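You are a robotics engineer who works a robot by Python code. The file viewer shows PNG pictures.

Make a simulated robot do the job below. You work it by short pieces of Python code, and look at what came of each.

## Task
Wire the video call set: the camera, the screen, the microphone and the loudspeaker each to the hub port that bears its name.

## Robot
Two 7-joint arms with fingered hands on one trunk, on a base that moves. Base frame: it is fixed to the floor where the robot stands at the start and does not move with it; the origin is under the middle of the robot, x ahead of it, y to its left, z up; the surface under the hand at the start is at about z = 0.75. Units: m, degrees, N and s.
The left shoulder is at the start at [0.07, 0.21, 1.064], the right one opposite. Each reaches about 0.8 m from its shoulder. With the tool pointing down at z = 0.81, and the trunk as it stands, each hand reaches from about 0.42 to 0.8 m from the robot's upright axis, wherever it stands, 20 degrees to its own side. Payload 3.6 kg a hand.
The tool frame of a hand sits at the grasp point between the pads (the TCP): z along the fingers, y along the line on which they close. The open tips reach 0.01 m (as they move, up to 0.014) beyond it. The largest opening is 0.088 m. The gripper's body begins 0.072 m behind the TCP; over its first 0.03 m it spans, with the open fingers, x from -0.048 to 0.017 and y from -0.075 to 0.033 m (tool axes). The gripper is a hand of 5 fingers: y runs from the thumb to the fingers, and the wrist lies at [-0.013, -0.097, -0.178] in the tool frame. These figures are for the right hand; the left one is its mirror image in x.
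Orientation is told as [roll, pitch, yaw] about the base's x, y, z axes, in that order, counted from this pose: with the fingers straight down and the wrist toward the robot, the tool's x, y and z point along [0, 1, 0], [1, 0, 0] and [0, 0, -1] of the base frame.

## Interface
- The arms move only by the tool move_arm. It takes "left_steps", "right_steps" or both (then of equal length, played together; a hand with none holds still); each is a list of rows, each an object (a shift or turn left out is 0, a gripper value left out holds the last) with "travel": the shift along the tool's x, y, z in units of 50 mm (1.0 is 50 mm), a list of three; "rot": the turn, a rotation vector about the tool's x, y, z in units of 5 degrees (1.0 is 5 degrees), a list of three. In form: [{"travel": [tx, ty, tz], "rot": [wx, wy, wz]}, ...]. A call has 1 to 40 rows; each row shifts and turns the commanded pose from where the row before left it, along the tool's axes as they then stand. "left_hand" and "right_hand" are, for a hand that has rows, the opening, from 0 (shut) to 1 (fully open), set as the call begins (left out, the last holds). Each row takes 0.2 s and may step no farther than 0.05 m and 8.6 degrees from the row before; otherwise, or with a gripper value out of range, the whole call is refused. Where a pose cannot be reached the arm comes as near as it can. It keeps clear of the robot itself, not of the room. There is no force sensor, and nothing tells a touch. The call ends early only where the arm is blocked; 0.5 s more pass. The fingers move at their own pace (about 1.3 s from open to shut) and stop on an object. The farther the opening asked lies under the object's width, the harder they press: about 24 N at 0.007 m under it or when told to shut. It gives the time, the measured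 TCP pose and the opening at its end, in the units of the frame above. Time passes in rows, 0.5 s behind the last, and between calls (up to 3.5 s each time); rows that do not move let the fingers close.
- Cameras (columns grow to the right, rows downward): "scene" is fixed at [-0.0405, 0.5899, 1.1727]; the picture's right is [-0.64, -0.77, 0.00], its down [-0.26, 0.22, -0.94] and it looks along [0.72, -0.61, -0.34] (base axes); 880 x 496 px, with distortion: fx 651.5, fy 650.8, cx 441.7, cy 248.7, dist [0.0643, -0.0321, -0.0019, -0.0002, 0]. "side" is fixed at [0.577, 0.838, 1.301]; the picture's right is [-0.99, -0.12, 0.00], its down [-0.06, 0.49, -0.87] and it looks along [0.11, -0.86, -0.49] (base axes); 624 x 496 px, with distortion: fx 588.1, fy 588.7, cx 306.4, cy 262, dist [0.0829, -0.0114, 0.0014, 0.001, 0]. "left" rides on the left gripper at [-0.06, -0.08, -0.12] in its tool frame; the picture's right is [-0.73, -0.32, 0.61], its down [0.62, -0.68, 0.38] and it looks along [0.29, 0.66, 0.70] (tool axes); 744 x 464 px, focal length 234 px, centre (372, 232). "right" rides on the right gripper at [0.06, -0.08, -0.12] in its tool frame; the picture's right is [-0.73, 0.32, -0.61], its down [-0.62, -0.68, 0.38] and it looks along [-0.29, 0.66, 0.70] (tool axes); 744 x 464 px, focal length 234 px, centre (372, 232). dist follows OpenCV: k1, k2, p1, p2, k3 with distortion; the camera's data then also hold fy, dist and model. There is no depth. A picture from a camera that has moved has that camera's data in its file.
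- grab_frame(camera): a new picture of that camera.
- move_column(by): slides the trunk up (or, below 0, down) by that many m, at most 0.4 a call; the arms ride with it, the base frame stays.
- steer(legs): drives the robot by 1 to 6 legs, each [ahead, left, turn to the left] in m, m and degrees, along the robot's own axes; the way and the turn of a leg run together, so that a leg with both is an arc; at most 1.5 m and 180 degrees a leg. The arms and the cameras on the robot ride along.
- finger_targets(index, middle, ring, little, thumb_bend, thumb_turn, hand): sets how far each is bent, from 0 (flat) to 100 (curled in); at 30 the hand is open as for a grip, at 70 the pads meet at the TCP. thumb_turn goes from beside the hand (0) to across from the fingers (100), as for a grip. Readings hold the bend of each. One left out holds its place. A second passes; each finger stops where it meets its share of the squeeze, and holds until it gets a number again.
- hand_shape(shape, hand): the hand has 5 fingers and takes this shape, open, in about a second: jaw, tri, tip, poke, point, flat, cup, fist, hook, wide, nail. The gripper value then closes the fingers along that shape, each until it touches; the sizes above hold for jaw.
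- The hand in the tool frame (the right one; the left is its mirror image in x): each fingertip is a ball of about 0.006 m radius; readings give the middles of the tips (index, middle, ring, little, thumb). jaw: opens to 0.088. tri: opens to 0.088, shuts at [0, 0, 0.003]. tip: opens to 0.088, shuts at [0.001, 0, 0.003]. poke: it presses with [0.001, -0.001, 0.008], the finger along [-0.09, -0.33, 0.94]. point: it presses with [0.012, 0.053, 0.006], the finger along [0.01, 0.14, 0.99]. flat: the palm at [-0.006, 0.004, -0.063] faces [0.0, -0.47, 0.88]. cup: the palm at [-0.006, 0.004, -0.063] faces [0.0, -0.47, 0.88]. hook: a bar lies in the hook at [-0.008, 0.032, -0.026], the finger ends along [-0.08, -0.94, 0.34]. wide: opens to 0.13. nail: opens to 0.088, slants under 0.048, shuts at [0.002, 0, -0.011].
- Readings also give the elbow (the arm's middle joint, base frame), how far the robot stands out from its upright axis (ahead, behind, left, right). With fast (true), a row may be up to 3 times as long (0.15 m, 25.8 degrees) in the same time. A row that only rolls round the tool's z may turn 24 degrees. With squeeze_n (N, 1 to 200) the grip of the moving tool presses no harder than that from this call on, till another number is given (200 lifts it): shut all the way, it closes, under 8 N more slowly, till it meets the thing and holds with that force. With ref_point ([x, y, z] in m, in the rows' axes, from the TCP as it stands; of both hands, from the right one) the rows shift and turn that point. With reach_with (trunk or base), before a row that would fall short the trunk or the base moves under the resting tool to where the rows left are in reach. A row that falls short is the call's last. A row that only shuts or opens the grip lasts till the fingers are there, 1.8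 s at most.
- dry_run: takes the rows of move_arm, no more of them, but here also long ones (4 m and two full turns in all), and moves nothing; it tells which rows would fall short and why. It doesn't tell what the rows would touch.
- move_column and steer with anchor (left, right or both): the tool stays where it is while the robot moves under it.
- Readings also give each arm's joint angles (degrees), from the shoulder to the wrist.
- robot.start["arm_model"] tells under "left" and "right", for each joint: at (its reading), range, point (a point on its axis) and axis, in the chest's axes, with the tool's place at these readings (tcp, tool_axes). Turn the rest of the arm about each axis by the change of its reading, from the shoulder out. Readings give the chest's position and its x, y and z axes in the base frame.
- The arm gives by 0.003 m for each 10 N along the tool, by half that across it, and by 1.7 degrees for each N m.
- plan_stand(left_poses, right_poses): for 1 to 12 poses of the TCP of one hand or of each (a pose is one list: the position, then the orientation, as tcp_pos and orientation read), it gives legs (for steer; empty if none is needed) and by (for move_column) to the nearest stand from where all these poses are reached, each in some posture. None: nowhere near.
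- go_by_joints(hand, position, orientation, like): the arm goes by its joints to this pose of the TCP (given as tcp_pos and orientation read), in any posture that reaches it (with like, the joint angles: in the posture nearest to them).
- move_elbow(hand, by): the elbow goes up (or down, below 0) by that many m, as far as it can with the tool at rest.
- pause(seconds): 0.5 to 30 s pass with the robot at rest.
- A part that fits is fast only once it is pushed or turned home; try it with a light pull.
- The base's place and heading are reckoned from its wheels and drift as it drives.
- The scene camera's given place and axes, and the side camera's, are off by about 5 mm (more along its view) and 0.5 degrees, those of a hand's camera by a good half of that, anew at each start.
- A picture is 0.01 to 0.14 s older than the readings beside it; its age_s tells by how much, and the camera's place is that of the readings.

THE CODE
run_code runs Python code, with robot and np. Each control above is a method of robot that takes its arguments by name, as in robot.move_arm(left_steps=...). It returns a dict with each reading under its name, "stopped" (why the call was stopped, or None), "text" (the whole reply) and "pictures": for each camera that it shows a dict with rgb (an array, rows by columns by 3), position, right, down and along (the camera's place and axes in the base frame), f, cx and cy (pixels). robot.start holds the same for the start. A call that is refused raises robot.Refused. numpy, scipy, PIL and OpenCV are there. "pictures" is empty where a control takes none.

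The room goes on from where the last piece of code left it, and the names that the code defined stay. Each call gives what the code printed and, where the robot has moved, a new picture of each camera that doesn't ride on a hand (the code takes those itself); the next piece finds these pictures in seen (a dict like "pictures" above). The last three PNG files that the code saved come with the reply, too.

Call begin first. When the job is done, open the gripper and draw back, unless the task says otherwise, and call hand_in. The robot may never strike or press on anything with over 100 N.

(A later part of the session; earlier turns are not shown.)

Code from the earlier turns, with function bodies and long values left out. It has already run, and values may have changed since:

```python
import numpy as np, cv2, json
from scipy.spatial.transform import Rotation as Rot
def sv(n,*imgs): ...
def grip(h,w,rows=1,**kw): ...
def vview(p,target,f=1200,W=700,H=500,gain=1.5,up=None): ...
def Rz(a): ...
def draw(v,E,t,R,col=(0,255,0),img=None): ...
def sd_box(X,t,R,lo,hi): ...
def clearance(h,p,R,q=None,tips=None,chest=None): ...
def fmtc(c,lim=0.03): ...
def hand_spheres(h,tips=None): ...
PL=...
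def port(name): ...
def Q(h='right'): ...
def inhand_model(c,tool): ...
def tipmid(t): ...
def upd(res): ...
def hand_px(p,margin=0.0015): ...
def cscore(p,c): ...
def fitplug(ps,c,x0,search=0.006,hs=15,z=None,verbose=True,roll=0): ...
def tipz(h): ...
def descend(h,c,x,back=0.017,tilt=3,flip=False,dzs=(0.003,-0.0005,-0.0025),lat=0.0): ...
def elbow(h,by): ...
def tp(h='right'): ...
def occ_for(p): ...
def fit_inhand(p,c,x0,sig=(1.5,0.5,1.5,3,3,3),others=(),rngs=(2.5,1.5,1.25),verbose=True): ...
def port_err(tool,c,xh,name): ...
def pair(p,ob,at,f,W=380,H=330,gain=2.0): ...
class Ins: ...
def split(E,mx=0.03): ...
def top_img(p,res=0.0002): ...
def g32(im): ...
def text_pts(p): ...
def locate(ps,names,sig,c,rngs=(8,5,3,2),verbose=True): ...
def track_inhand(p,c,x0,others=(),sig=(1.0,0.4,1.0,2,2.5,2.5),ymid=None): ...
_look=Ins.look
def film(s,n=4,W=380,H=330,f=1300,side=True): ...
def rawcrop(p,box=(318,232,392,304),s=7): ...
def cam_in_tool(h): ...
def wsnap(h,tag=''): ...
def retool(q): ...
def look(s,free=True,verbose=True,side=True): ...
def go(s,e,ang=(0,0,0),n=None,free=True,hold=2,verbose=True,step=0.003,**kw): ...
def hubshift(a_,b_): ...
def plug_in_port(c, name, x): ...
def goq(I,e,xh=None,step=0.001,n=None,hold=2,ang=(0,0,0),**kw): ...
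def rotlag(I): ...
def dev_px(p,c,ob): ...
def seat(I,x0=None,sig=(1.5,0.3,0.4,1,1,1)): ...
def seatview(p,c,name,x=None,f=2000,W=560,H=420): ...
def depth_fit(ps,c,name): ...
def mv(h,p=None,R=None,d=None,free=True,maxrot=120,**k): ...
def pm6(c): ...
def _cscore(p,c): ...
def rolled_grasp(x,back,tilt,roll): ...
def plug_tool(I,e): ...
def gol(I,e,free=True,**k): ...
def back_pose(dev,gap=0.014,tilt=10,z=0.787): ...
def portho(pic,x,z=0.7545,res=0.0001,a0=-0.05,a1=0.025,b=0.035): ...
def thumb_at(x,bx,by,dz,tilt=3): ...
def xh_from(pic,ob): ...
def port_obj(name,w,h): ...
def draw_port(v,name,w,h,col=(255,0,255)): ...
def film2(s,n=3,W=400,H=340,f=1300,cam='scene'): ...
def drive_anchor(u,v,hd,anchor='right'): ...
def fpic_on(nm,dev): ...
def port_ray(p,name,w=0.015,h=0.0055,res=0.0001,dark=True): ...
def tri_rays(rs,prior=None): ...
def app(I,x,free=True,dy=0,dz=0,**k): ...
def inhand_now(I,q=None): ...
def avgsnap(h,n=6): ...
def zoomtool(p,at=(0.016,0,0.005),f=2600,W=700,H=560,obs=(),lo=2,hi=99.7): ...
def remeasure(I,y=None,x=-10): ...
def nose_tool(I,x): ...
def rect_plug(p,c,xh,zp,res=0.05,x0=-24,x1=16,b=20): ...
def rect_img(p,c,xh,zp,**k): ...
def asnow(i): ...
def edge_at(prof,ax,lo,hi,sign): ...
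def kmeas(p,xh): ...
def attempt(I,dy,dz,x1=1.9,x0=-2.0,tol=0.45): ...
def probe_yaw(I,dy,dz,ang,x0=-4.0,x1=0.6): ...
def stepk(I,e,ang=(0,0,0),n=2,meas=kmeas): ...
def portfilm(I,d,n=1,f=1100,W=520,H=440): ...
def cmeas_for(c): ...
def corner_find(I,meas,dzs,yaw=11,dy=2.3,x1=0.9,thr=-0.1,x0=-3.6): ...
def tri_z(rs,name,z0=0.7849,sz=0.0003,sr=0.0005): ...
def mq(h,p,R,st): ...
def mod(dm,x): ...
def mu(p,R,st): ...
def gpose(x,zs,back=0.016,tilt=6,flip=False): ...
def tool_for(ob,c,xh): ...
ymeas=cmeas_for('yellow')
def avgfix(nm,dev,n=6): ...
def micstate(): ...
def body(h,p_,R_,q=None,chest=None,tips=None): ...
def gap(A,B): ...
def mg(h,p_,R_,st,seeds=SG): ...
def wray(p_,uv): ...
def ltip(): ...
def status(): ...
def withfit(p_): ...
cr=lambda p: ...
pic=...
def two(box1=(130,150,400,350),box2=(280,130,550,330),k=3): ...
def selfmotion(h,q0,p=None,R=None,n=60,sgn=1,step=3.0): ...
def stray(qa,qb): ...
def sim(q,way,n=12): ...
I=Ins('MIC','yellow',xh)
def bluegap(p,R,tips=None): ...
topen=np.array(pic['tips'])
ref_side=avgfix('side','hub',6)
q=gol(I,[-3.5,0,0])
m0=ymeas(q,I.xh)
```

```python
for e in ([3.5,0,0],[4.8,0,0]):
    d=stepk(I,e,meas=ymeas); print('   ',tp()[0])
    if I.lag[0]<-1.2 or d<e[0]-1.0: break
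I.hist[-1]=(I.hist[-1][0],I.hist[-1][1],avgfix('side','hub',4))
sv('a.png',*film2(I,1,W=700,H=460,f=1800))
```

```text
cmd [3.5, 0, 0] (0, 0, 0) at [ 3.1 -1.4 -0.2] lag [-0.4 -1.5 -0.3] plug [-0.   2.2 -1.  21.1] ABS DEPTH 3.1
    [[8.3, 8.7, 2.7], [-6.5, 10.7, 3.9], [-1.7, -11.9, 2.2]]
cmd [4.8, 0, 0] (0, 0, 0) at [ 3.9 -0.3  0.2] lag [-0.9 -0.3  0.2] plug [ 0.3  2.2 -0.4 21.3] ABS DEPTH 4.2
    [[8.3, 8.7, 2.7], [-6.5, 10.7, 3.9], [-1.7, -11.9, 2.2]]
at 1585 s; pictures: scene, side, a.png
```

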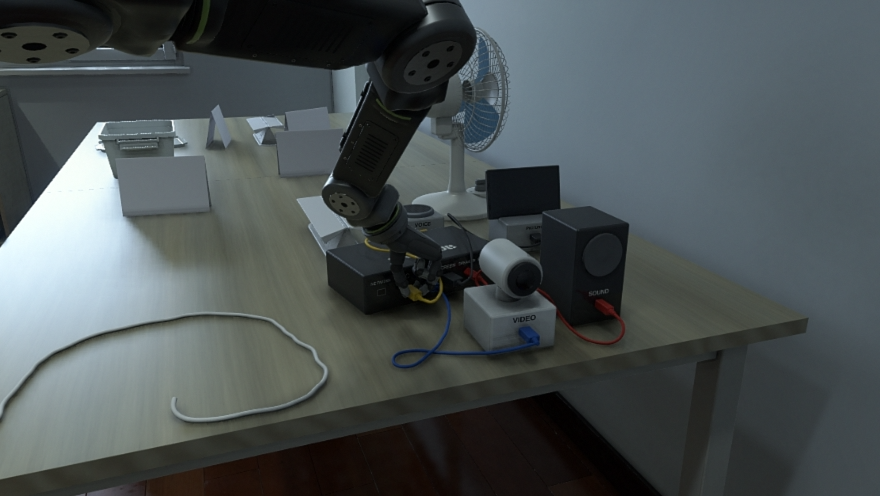

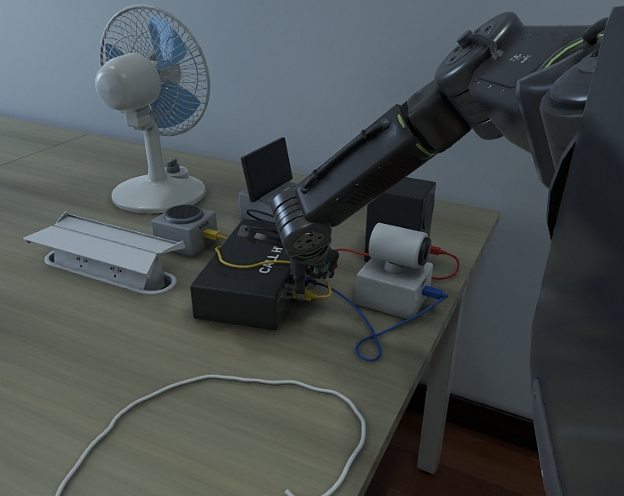

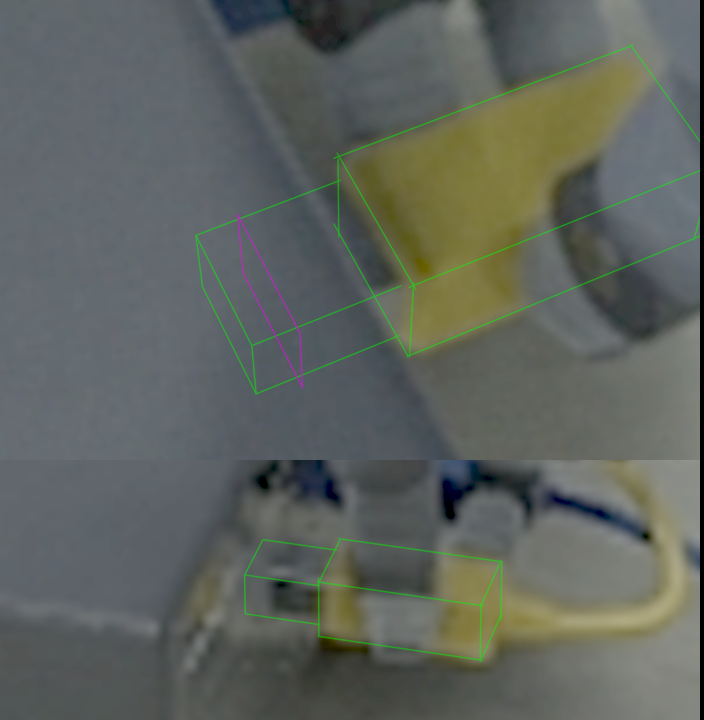

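```python
for e in ([6.3,0,0],[7.8,0,0]):
    d=stepk(I,e,meas=ymeas); print('   ',tp()[0])
    I.hist[-1]=(I.hist[-1][0],I.hist[-1][1],avgfix('side','hub',4))
    if I.lag[0]<-1.8 or d<e[0]-1.5: break
sv('a.png',*film2(I,2,W=700,H=460,f=1800))
```

```text
cmd [6.3, 0, 0] (0, 0, 0) at [ 4.6 -0.9  0.3] lag [-1.7 -0.9  0.3] plug [-0.1  2.4 -2.3 21.3] ABS DEPTH 4.5
    [[8.3, 8.7, 2.7], [-6.5, 10.7, 3.9], [-1.7, -11.9, 2.2]]
at 1586 s; pictures: scene, side, a.png
```

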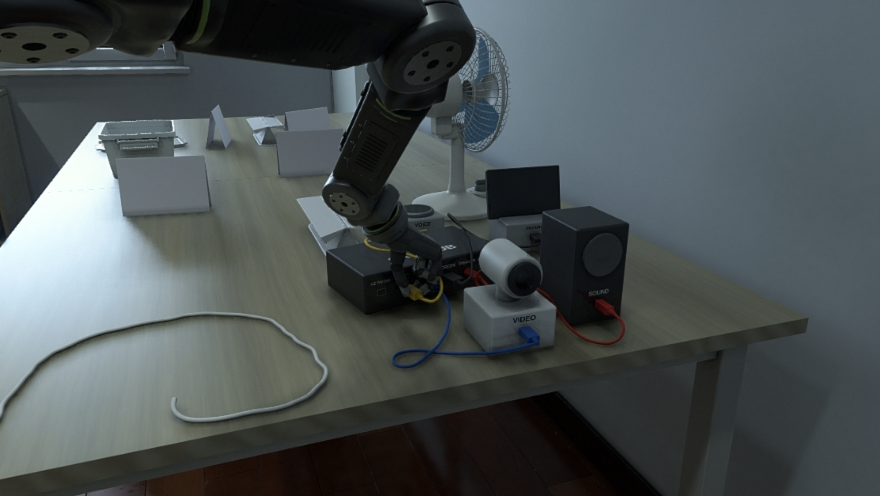

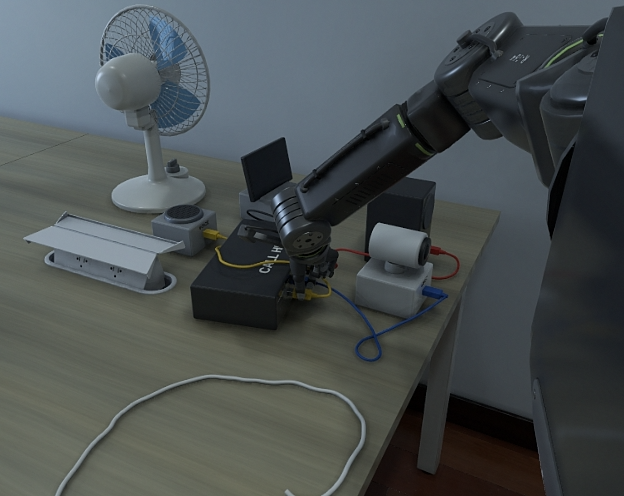

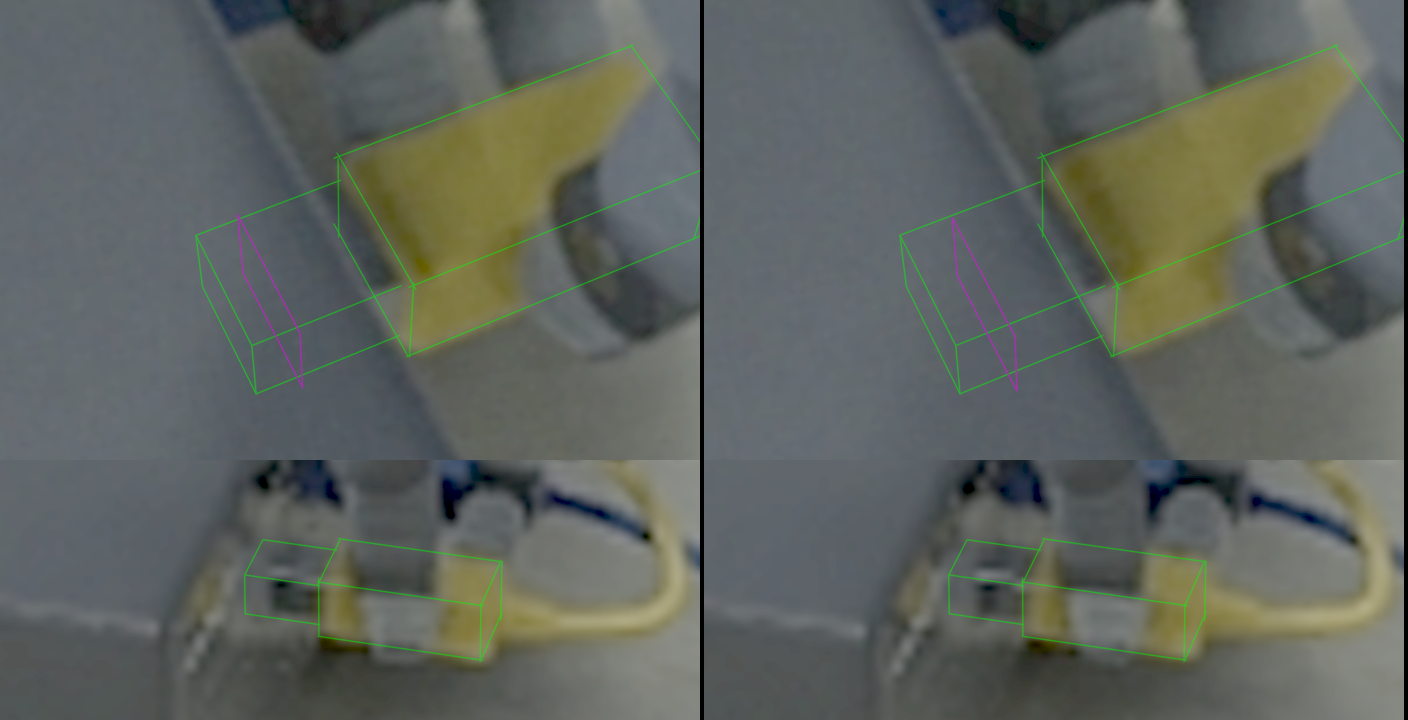

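```python
def view3(x=None,f=(9000,7000,1900),sh=0.008):
    qa=avgsnap('right',6); q=_look(I,False,False); qq=dict(q); qq['rgb']=qa['rgb']; qq['rgbf']=qa['rgbf']
    sc=avgfix('scene','hub',8); sd=avgfix('side','hub',8); return qq,sd,sc
def show3(V,ob,f=(1900,7000,9000),W=560,H=420):
    ims=[]
    for p_,f_ in zip(V,f):
        v=vview(p_,ob[1]-ob[2]@[0.008,0,0],f_,W,H,2.2); raw=v['rgb'].copy(); draw(v,*ob); draw_port(v,'MIC',0.0129,0.009); ims.append(np.vstack([raw,cv2.addWeighted(raw,0.5,v['rgb'],0.5,0)]))
    return ims
V=view3()
xf=fit_inhand(V[0],'yellow',I.xh,(1.5,1.5,1.5,3,3,3),others=V[1:])
print(port_err(V[0]['tool'],'yellow',xf,'MIC'),I.e,I.r,I.lag)
sv('a.png',*show3(V,inhand_model('yellow',V[0]['tool'])(xf)))
sv('b.png',V[0]['rgb'])
```

```text
in hand [14.68 -2.72  5.59  1.76 -0.37 -6.23] tip mid y -1.1
(array([ 4.0176, -0.2803,  1.4764]), array([ 1.559 , -4.4231,  2.453 ])) [ 4.6045 -0.8802  0.2884] [-0.0981 -0.0372  0.0574] [-1.6967 -0.9017  0.2723]
at 1586 s; pictures: a.png, b.png
```

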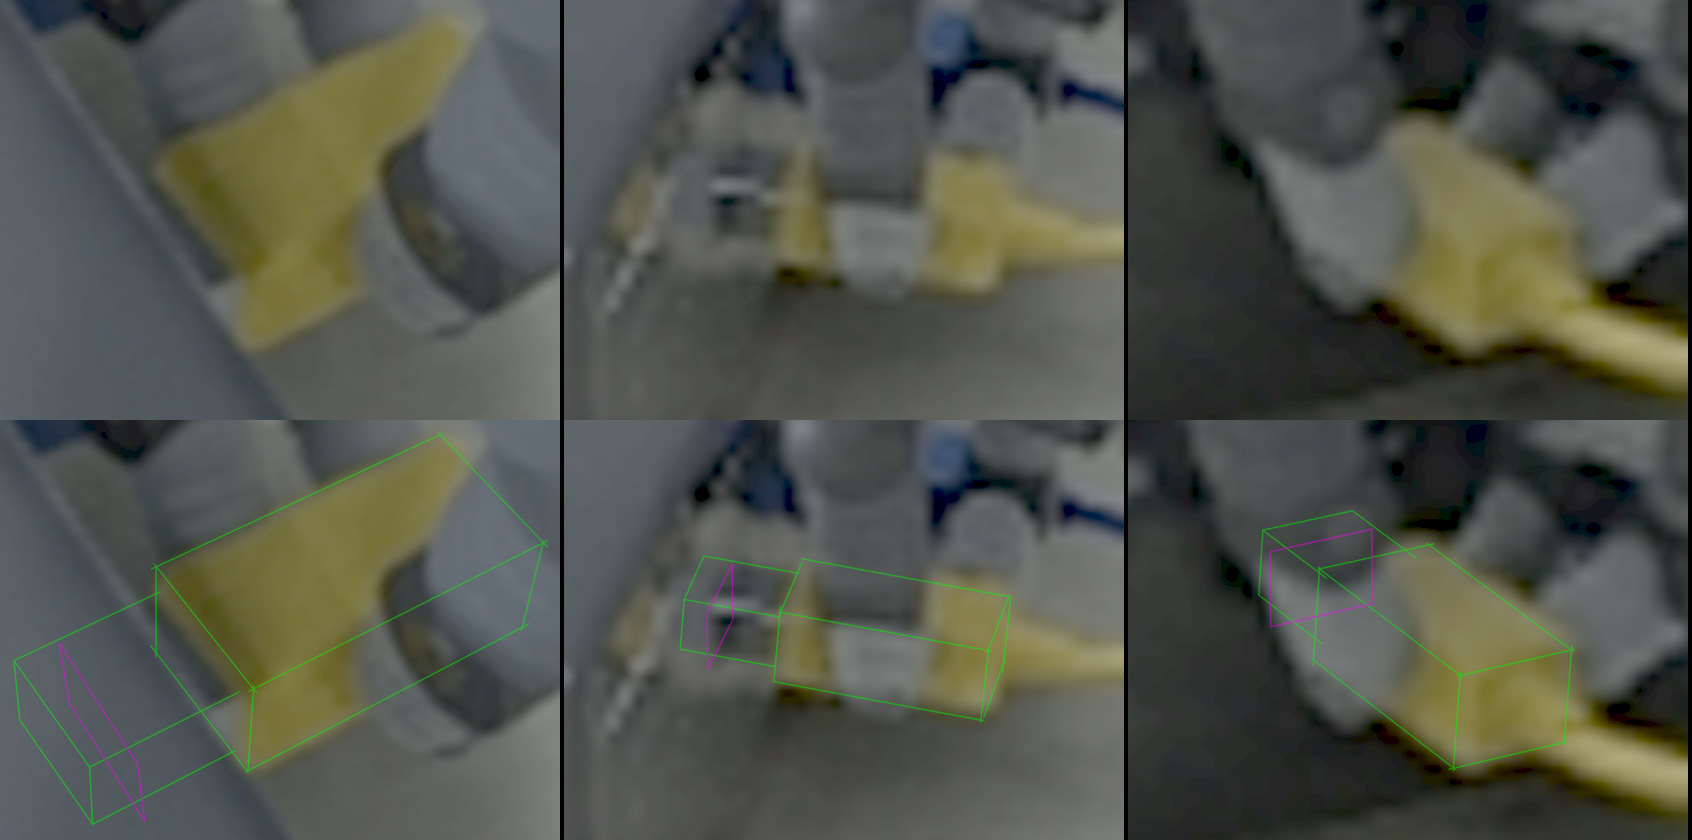

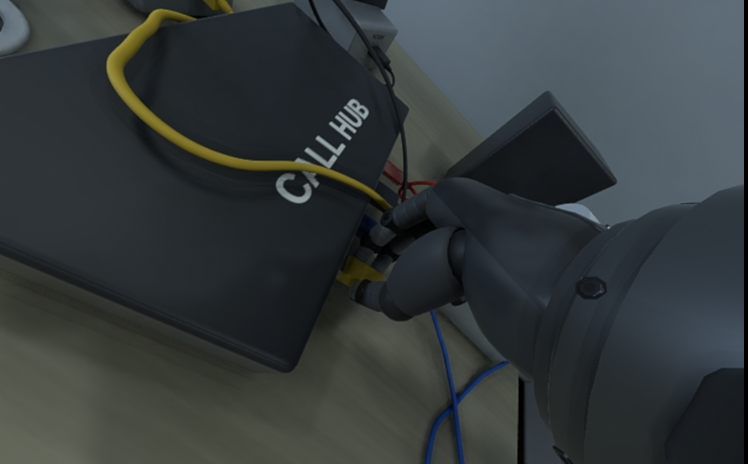

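```python
for e,ang in (([5.3,0.6,0.9],(0,0,0)),([6.5,0.6,0.9],(0,0,-1.5)),([7.6,0.6,0.9],(0,0,0))):
    d=stepk(I,e,ang,meas=ymeas); print('   ',tp()[0])
    if I.lag[0]<-2.6: break
V=view3()
xf=fit_inhand(V[0],'yellow',I.xh,(1.5,1.5,1.5,3,3,3),others=V[1:])
print(port_err(V[0]['tool'],'yellow',xf,'MIC'))
sv('a.png',*show3(V,inhand_model('yellow',V[0]['tool'])(xf)))
```

```text
cmd [5.3, 0.6, 0.9] (0, 0, 0) at [ 4.7 -0.7  0.6] lag [-0.6 -1.3 -0.4] plug [-0.5  2.4 -2.5 21.3] ABS DEPTH 4.2
    [[8.3, 8.7, 2.7], [-6.5, 10.7, 3.9], [-1.7, -11.9, 2.2]]
cmd [6.5, 0.6, 0.9] (0, 0, -1.5) at [ 5.5 -0.5  0.1] lag [-1.  -1.2 -0.8] plug [-0.6  2.  -0.8 21.4] ABS DEPTH 4.9
    [[8.3, 8.7, 2.7], [-6.5, 10.7, 3.9], [-1.7, -11.9, 2.2]]
cmd [7.6, 0.6, 0.9] (0, 0, 0) at [ 5.8 -0.4  0.7] lag [-1.8 -0.9 -0.1] plug [-0.2  2.2 -1.7 21.2] ABS DEPTH 5.7
    [[8.3, 8.7, 2.7], [-6.5, 10.7, 3.9], [-1.7, -11.9, 2.2]]
in hand [14.77 -2.52  5.99  1.25 -1.8  -5.09] tip mid y -1.1
(array([ 5.3946, -0.2272,  1.2186]), array([ 1.32  , -2.9758,  1.0123]))
at 1589 s; pictures: scene, side, a.png
```

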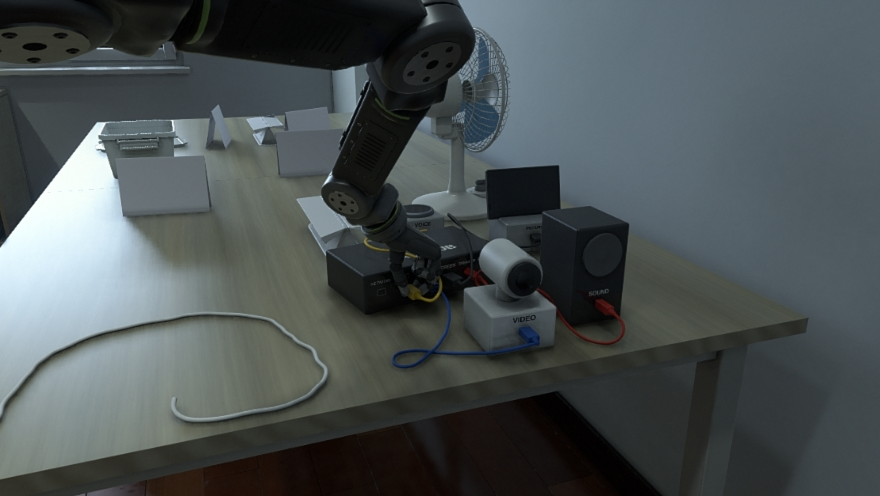

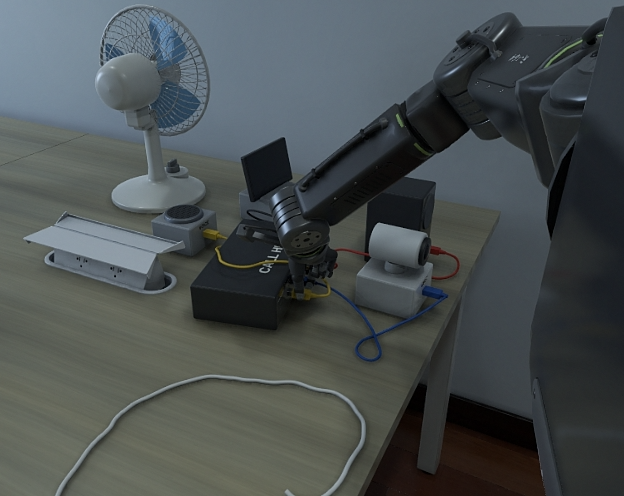

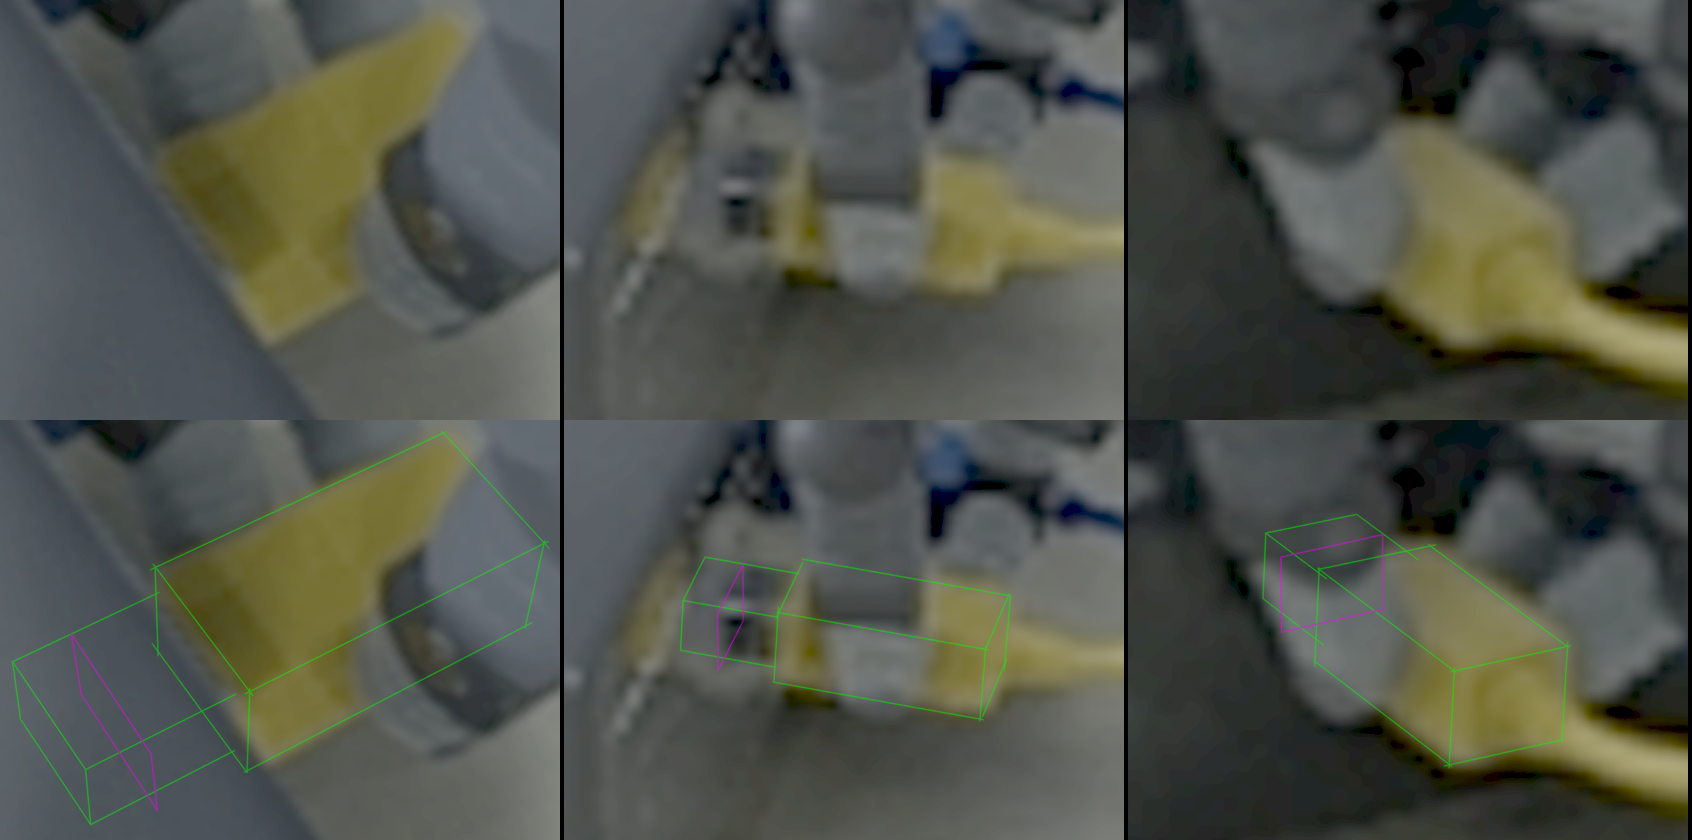

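```python
for e,ang in (([8.8,-0.3,0.5],(0,0,0)),([10.0,-0.3,0.5],(0,0,0)),([11.2,-0.3,0.5],(0,0,0))):
    d=stepk(I,e,ang,meas=ymeas); print('   ',tp()[0])
    if I.lag[0]<-3.0: break
V=view3()
xf=fit_inhand(V[0],'yellow',xf,(1.5,1.0,1.0,2,2,2),others=V[1:])
print(port_err(V[0]['tool'],'yellow',xf,'MIC'),hubshift(ref_side,V[1]))
sv('a.png',*show3(V,inhand_model('yellow',V[0]['tool'])(xf)))
```

```text
cmd [8.8, -0.3, 0.5] (0, 0, 0) at [ 6.9 -0.8  0.5] lag [-1.9 -0.4 -0. ] plug [-1.6  2.4 -2.5 21.2] ABS DEPTH 5.3
    [[8.3, 8.7, 2.7], [-6.5, 10.7, 3.9], [-1.7, -11.9, 2.2]]
cmd [10.0, -0.3, 0.5] (0, 0, 0) at [ 7.5 -0.8  0.3] lag [-2.5 -0.3 -0.2] plug [-2.4  2.8 -6.7 20. ] ABS DEPTH 5.0
    [[8.3, 8.7, 2.7], [-6.5, 10.7, 3.9], [-1.9, -11.5, 2.0]]
cmd [11.2, -0.3, 0.5] (0, 0, 0) at [ 8.3 -0.7  0.6] lag [-2.9 -0.2  0.2] plug [-3.3  2.9 -7.1 20. ] ABS DEPTH 5.1
    [[8.3, 8.7, 2.7], [-6.5, 10.7, 3.9], [-1.9, -11.5, 2.0]]
in hand [13.98 -2.56  5.95  1.93 -1.74 -6.74] tip mid y -0.9
(array([ 7.0665, -0.0397,  1.1097]), array([ 1.8129, -2.8596,  2.5919])) (array([-0.01,  0.05], dtype=float32), array([-0.25,  0.27], dtype=float32))
at 1591 s; pictures: scene, side, a.png
```

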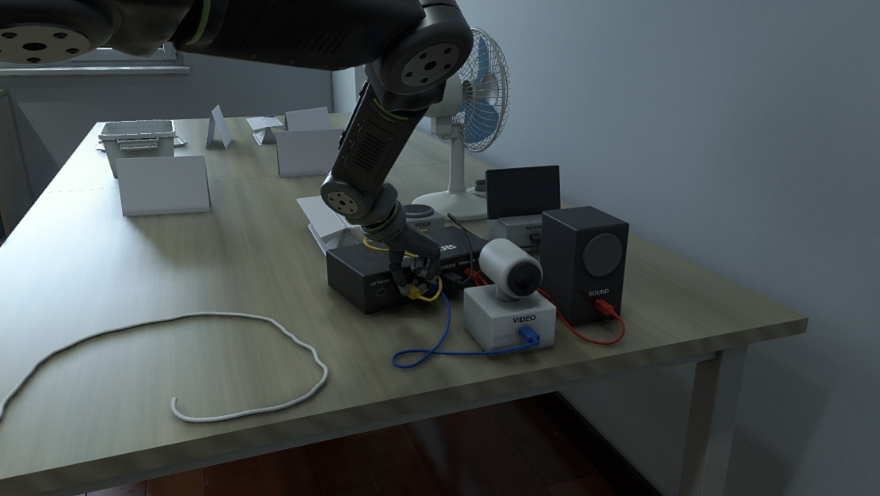

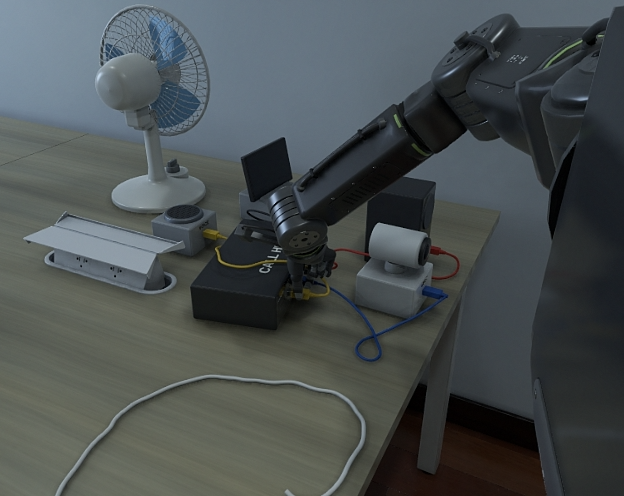

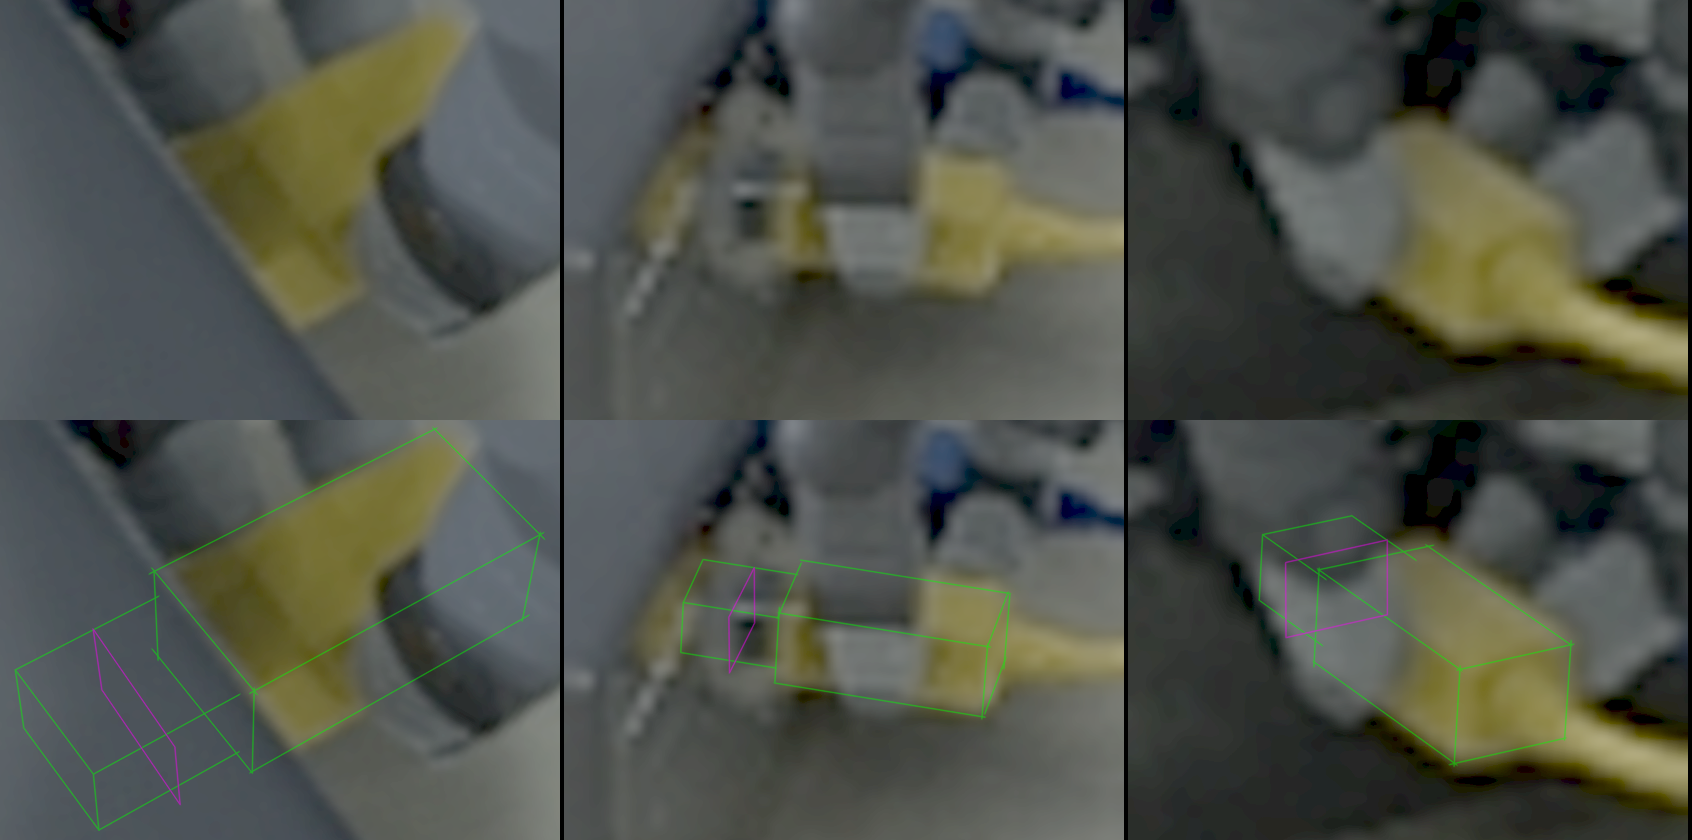

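```python
goq(I,[8.2,-0.6,0.4],n=2); q=_look(I,False,True)
grip('right',0.0205,squeeze_n=14)
V=view3(); print(I.e,I.lag)
xf2=fit_inhand(V[0],'yellow',xf,(1.5,1.0,1.0,2,2,2),others=V[1:])
print(port_err(V[0]['tool'],'yellow',xf2,'MIC'),bluegap(*V[0]['tool']))
sv('a.png',*show3(V,inhand_model('yellow',V[0]['tool'])(xf2)))
```

```text
tip [ 7.55 -0.1   0.69] ang [ 0.1 -0.  -0.2] lag [-0.7  0.6  0.3] vis-read [ 1.6 -0.9 -0.1] tips [[8.3, 8.7, 2.7], [-6.5, 10.7, 3.9], [-1.6, -11.9, 2.3]]
right width 0.0219 bend [60.0, 60.0, 95.0, 97.0, 60.0, 100.0] 
   tips mm [[7.2, 16.5, 2.9], [-7.7, 16.5, 3.0], [-20.4, -5.7, -47.0], [-31.1, -6.9, -52.7], [0.1, -17.8, 2.2]]
[7.3913 0.4885 1.1844] [-0.8156  1.179   0.7719]
in hand [14.95 -1.77  5.5   1.83 -0.21 -9.43] tip mid y -0.65
(array([6.946 , 0.856 , 2.5166]), array([ 1.7063, -4.5215,  5.3994])) (np.float64(3.5), 'index')
at 1594 s; pictures: scene, side, a.png
```

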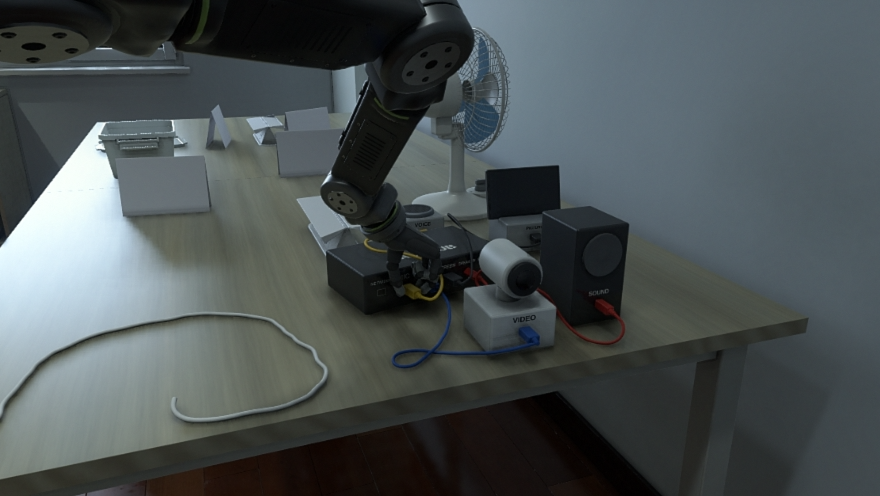

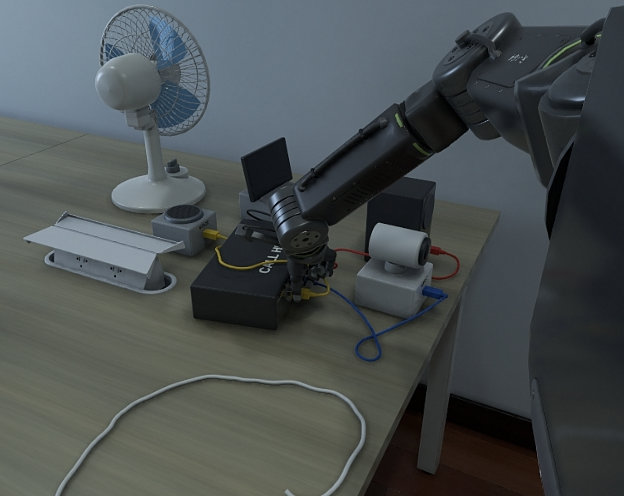

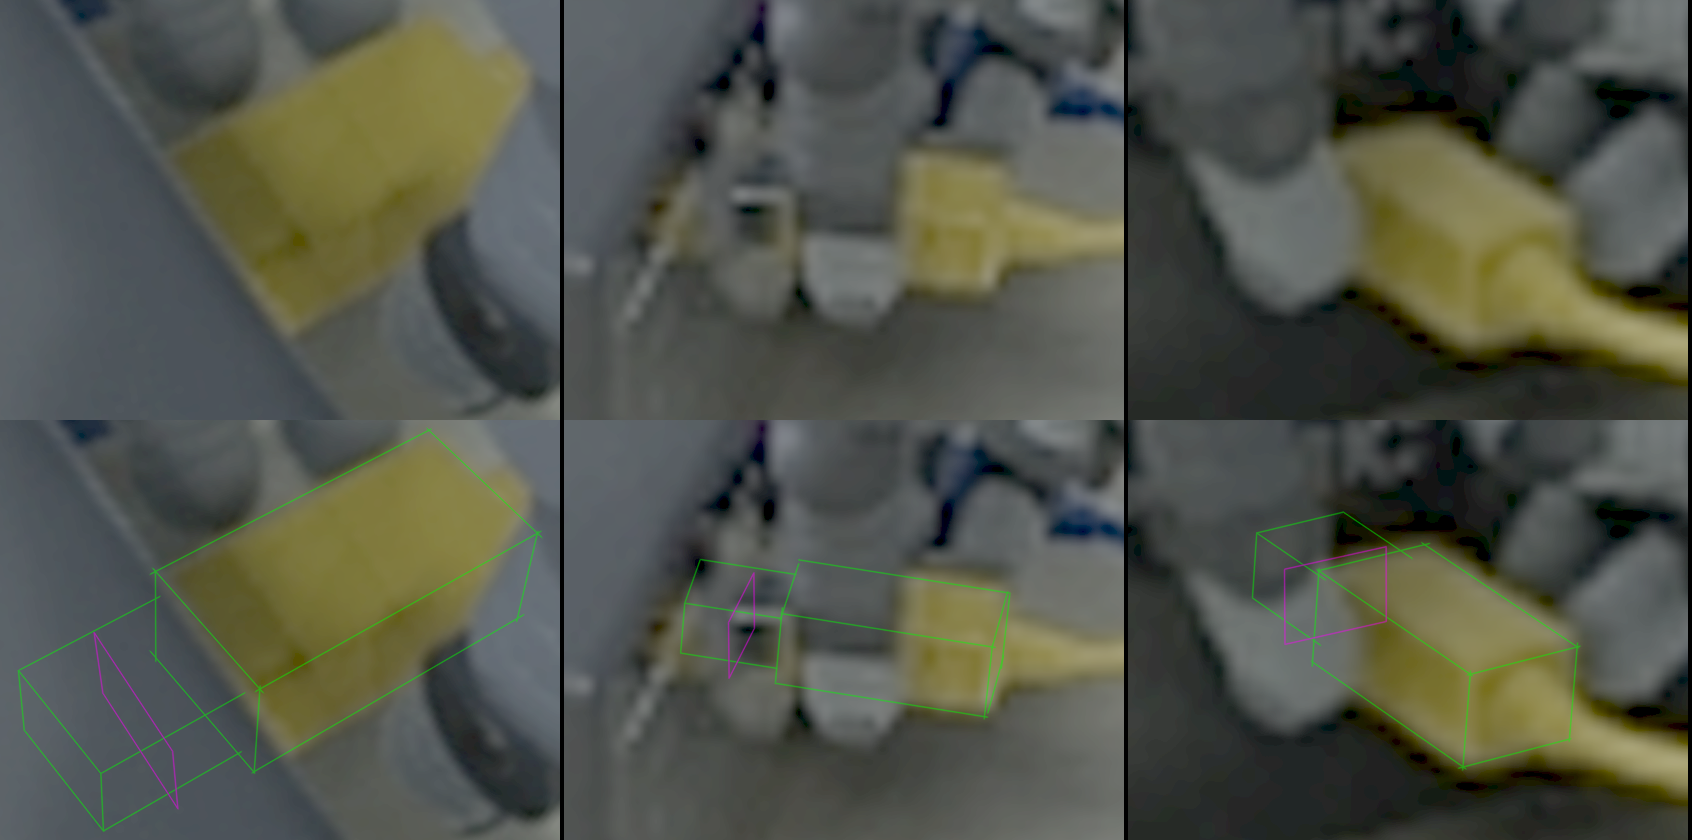

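```python
I.B=[np.r_[q_['tool'][0]-q_['cmd'][0],Rot.from_matrix(q_['tool'][1]@q_['cmd'][1].T).as_rotvec()] for q_ in [V[0]]]+I.B[-2:]
xn=np.array([17,-0.8,4.8,0,-11,0.]); xo=I.xh.copy(); I.xh=xn
for dd in (7,13.3):
    p_,R_=I.target([dd,-0.8,0.2]); p_=p_+I.bias()[:3]; print(dd,fmtc(clearance('right',p_,R_,Q('right')),0.025),bluegap(p_,R_))
q=gol(I,[7,-0.8,0.2],xh=xn); q=gol(I,[7,-0.8,0.2]); I.B=I.B[-2:]
V=view3(); ob=plug_in_port('yellow','MIC',[7,-0.3,0.3,0,-1,3]); print(xh_from(V[0],ob).round(1))
sv('a.png',*show3(V,ob))
```

```text
7 hub-index 10, table-middle 24 (np.float64(1.5), 'middle')
13.3 hub-index 4, table-middle 24 (np.float64(0.3), 'middle')
tip [ 5.67 -0.8   1.09] ang [-0.2  0.2  0. ] lag [-1.  -0.   0.7] vis-read [ 1.3 -0.5 -0.4] tips [[7.2, 16.5, 2.9], [-7.6, 15.9, 3.6], [0.1, -17.8, 2.2]]
tip [ 5.88 -0.79  1.03] ang [-0.2  0.1  0.1] lag [-0.9 -0.   0.7] vis-read [ 1.3 -0.5 -0.4] tips [[7.2, 16.5, 2.9], [-6.7, 15.7, 3.4], [0.1, -17.8, 2.2]]
[18.  -1.3  5.7  0.7 -9.8 -3. ]
at 1596 s; pictures: scene, side, a.png
```

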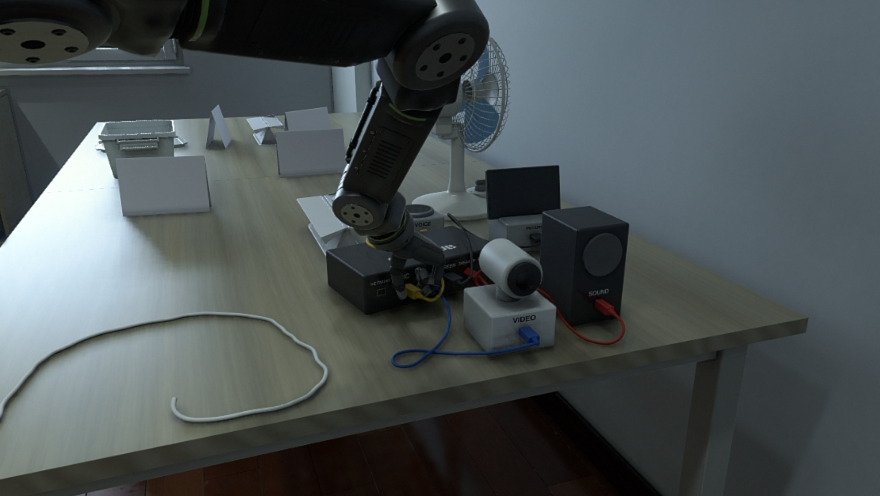

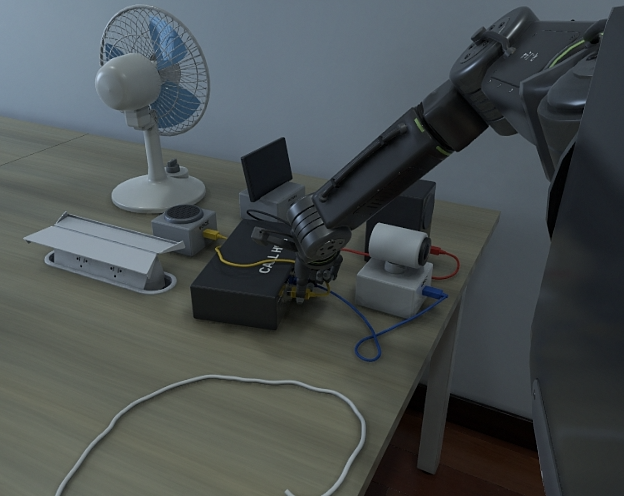

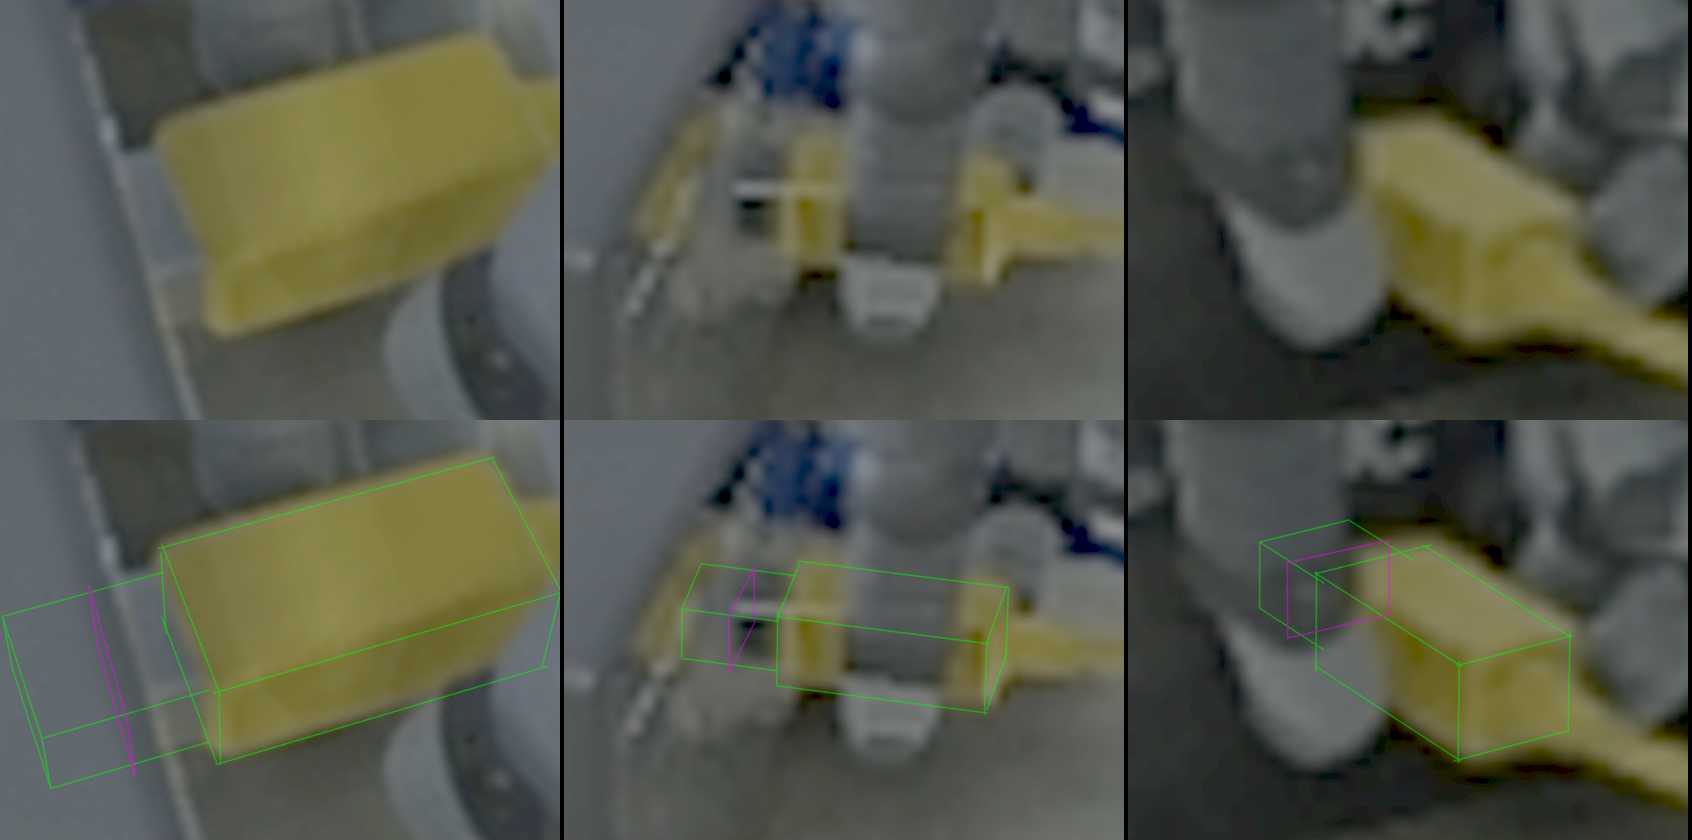

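```python
q=gol(I,[6.8,-0.7,0.5]); I.B=I.B[-3:]
grip('right',0,squeeze_n=18)
def pstep(e,ang=(0,0,0)):
    goq(I,e,ang=ang,n=2); q=_look(I,False,False); m=ymeas(q,I.xh); I.hist.append((q,I.xh.copy(),fpic_on('side','hub')))
    print('cmd',e,'at',I.e.round(1),'lag',I.lag.round(1),'plug',m.round(1),'depth',round(I.e[0]+m[0],1),tp()[0])
pstep([7,-0.7,0.5])
for xx in (9,11):
    pstep([xx,-0.7,0.5])
sv('a.png',*film2(I,3,W=520,H=420,f=1600))
```

```text
tip [ 7.42 -0.77  0.46] ang [-0.  -0.1 -0. ] lag [ 0.4 -0.  -0.1] vis-read [ 1.1 -0.1 -0.9] tips [[7.2, 16.5, 2.9], [-6.7, 15.7, 3.4], [0.1, -17.8, 2.2]]
right width 0.0091 bend [66.0, 67.0, 99.0, 100.0, 64.0, 100.0] 
   tips mm [[5.7, 9.9, 4.4], [-7.1, 9.9, 3.3], [-20.3, -5.4, -52.0], [-29.7, -6.8, -55.7], [-0.6, -11.6, 2.3]]
cmd [7, -0.7, 0.5] at [ 8.8 -0.8 -0.8] lag [ 1.8 -0.2 -1.4] plug [-2.1  2.3  0.8 22.4] depth 6.7 [[5.7, 9.9, 4.4], [-8.7, 10.5, 2.9], [-0.6, -11.6, 2.3]]
cmd [9, -0.7, 0.5] at [ 9.2 -1.  -0.9] lag [ 0.2 -0.4 -1.4] plug [-2.5  2.4  1.3 22.5] depth 6.6 [[5.7, 9.9, 4.4], [-8.7, 10.5, 2.9], [-1.3, -11.3, 2.6]]
cmd [11, -0.7, 0.5] at [ 9.8 -1.4 -1.1] lag [-1.2 -0.6 -1.6] plug [-3.1  2.4  1.  22.4] depth 6.7 [[5.6, 8.8, 3.7], [-8.7, 10.5, 2.9], [-1.3, -11.3, 2.6]]
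at 1602 s; pictures: scene, side, a.png
```

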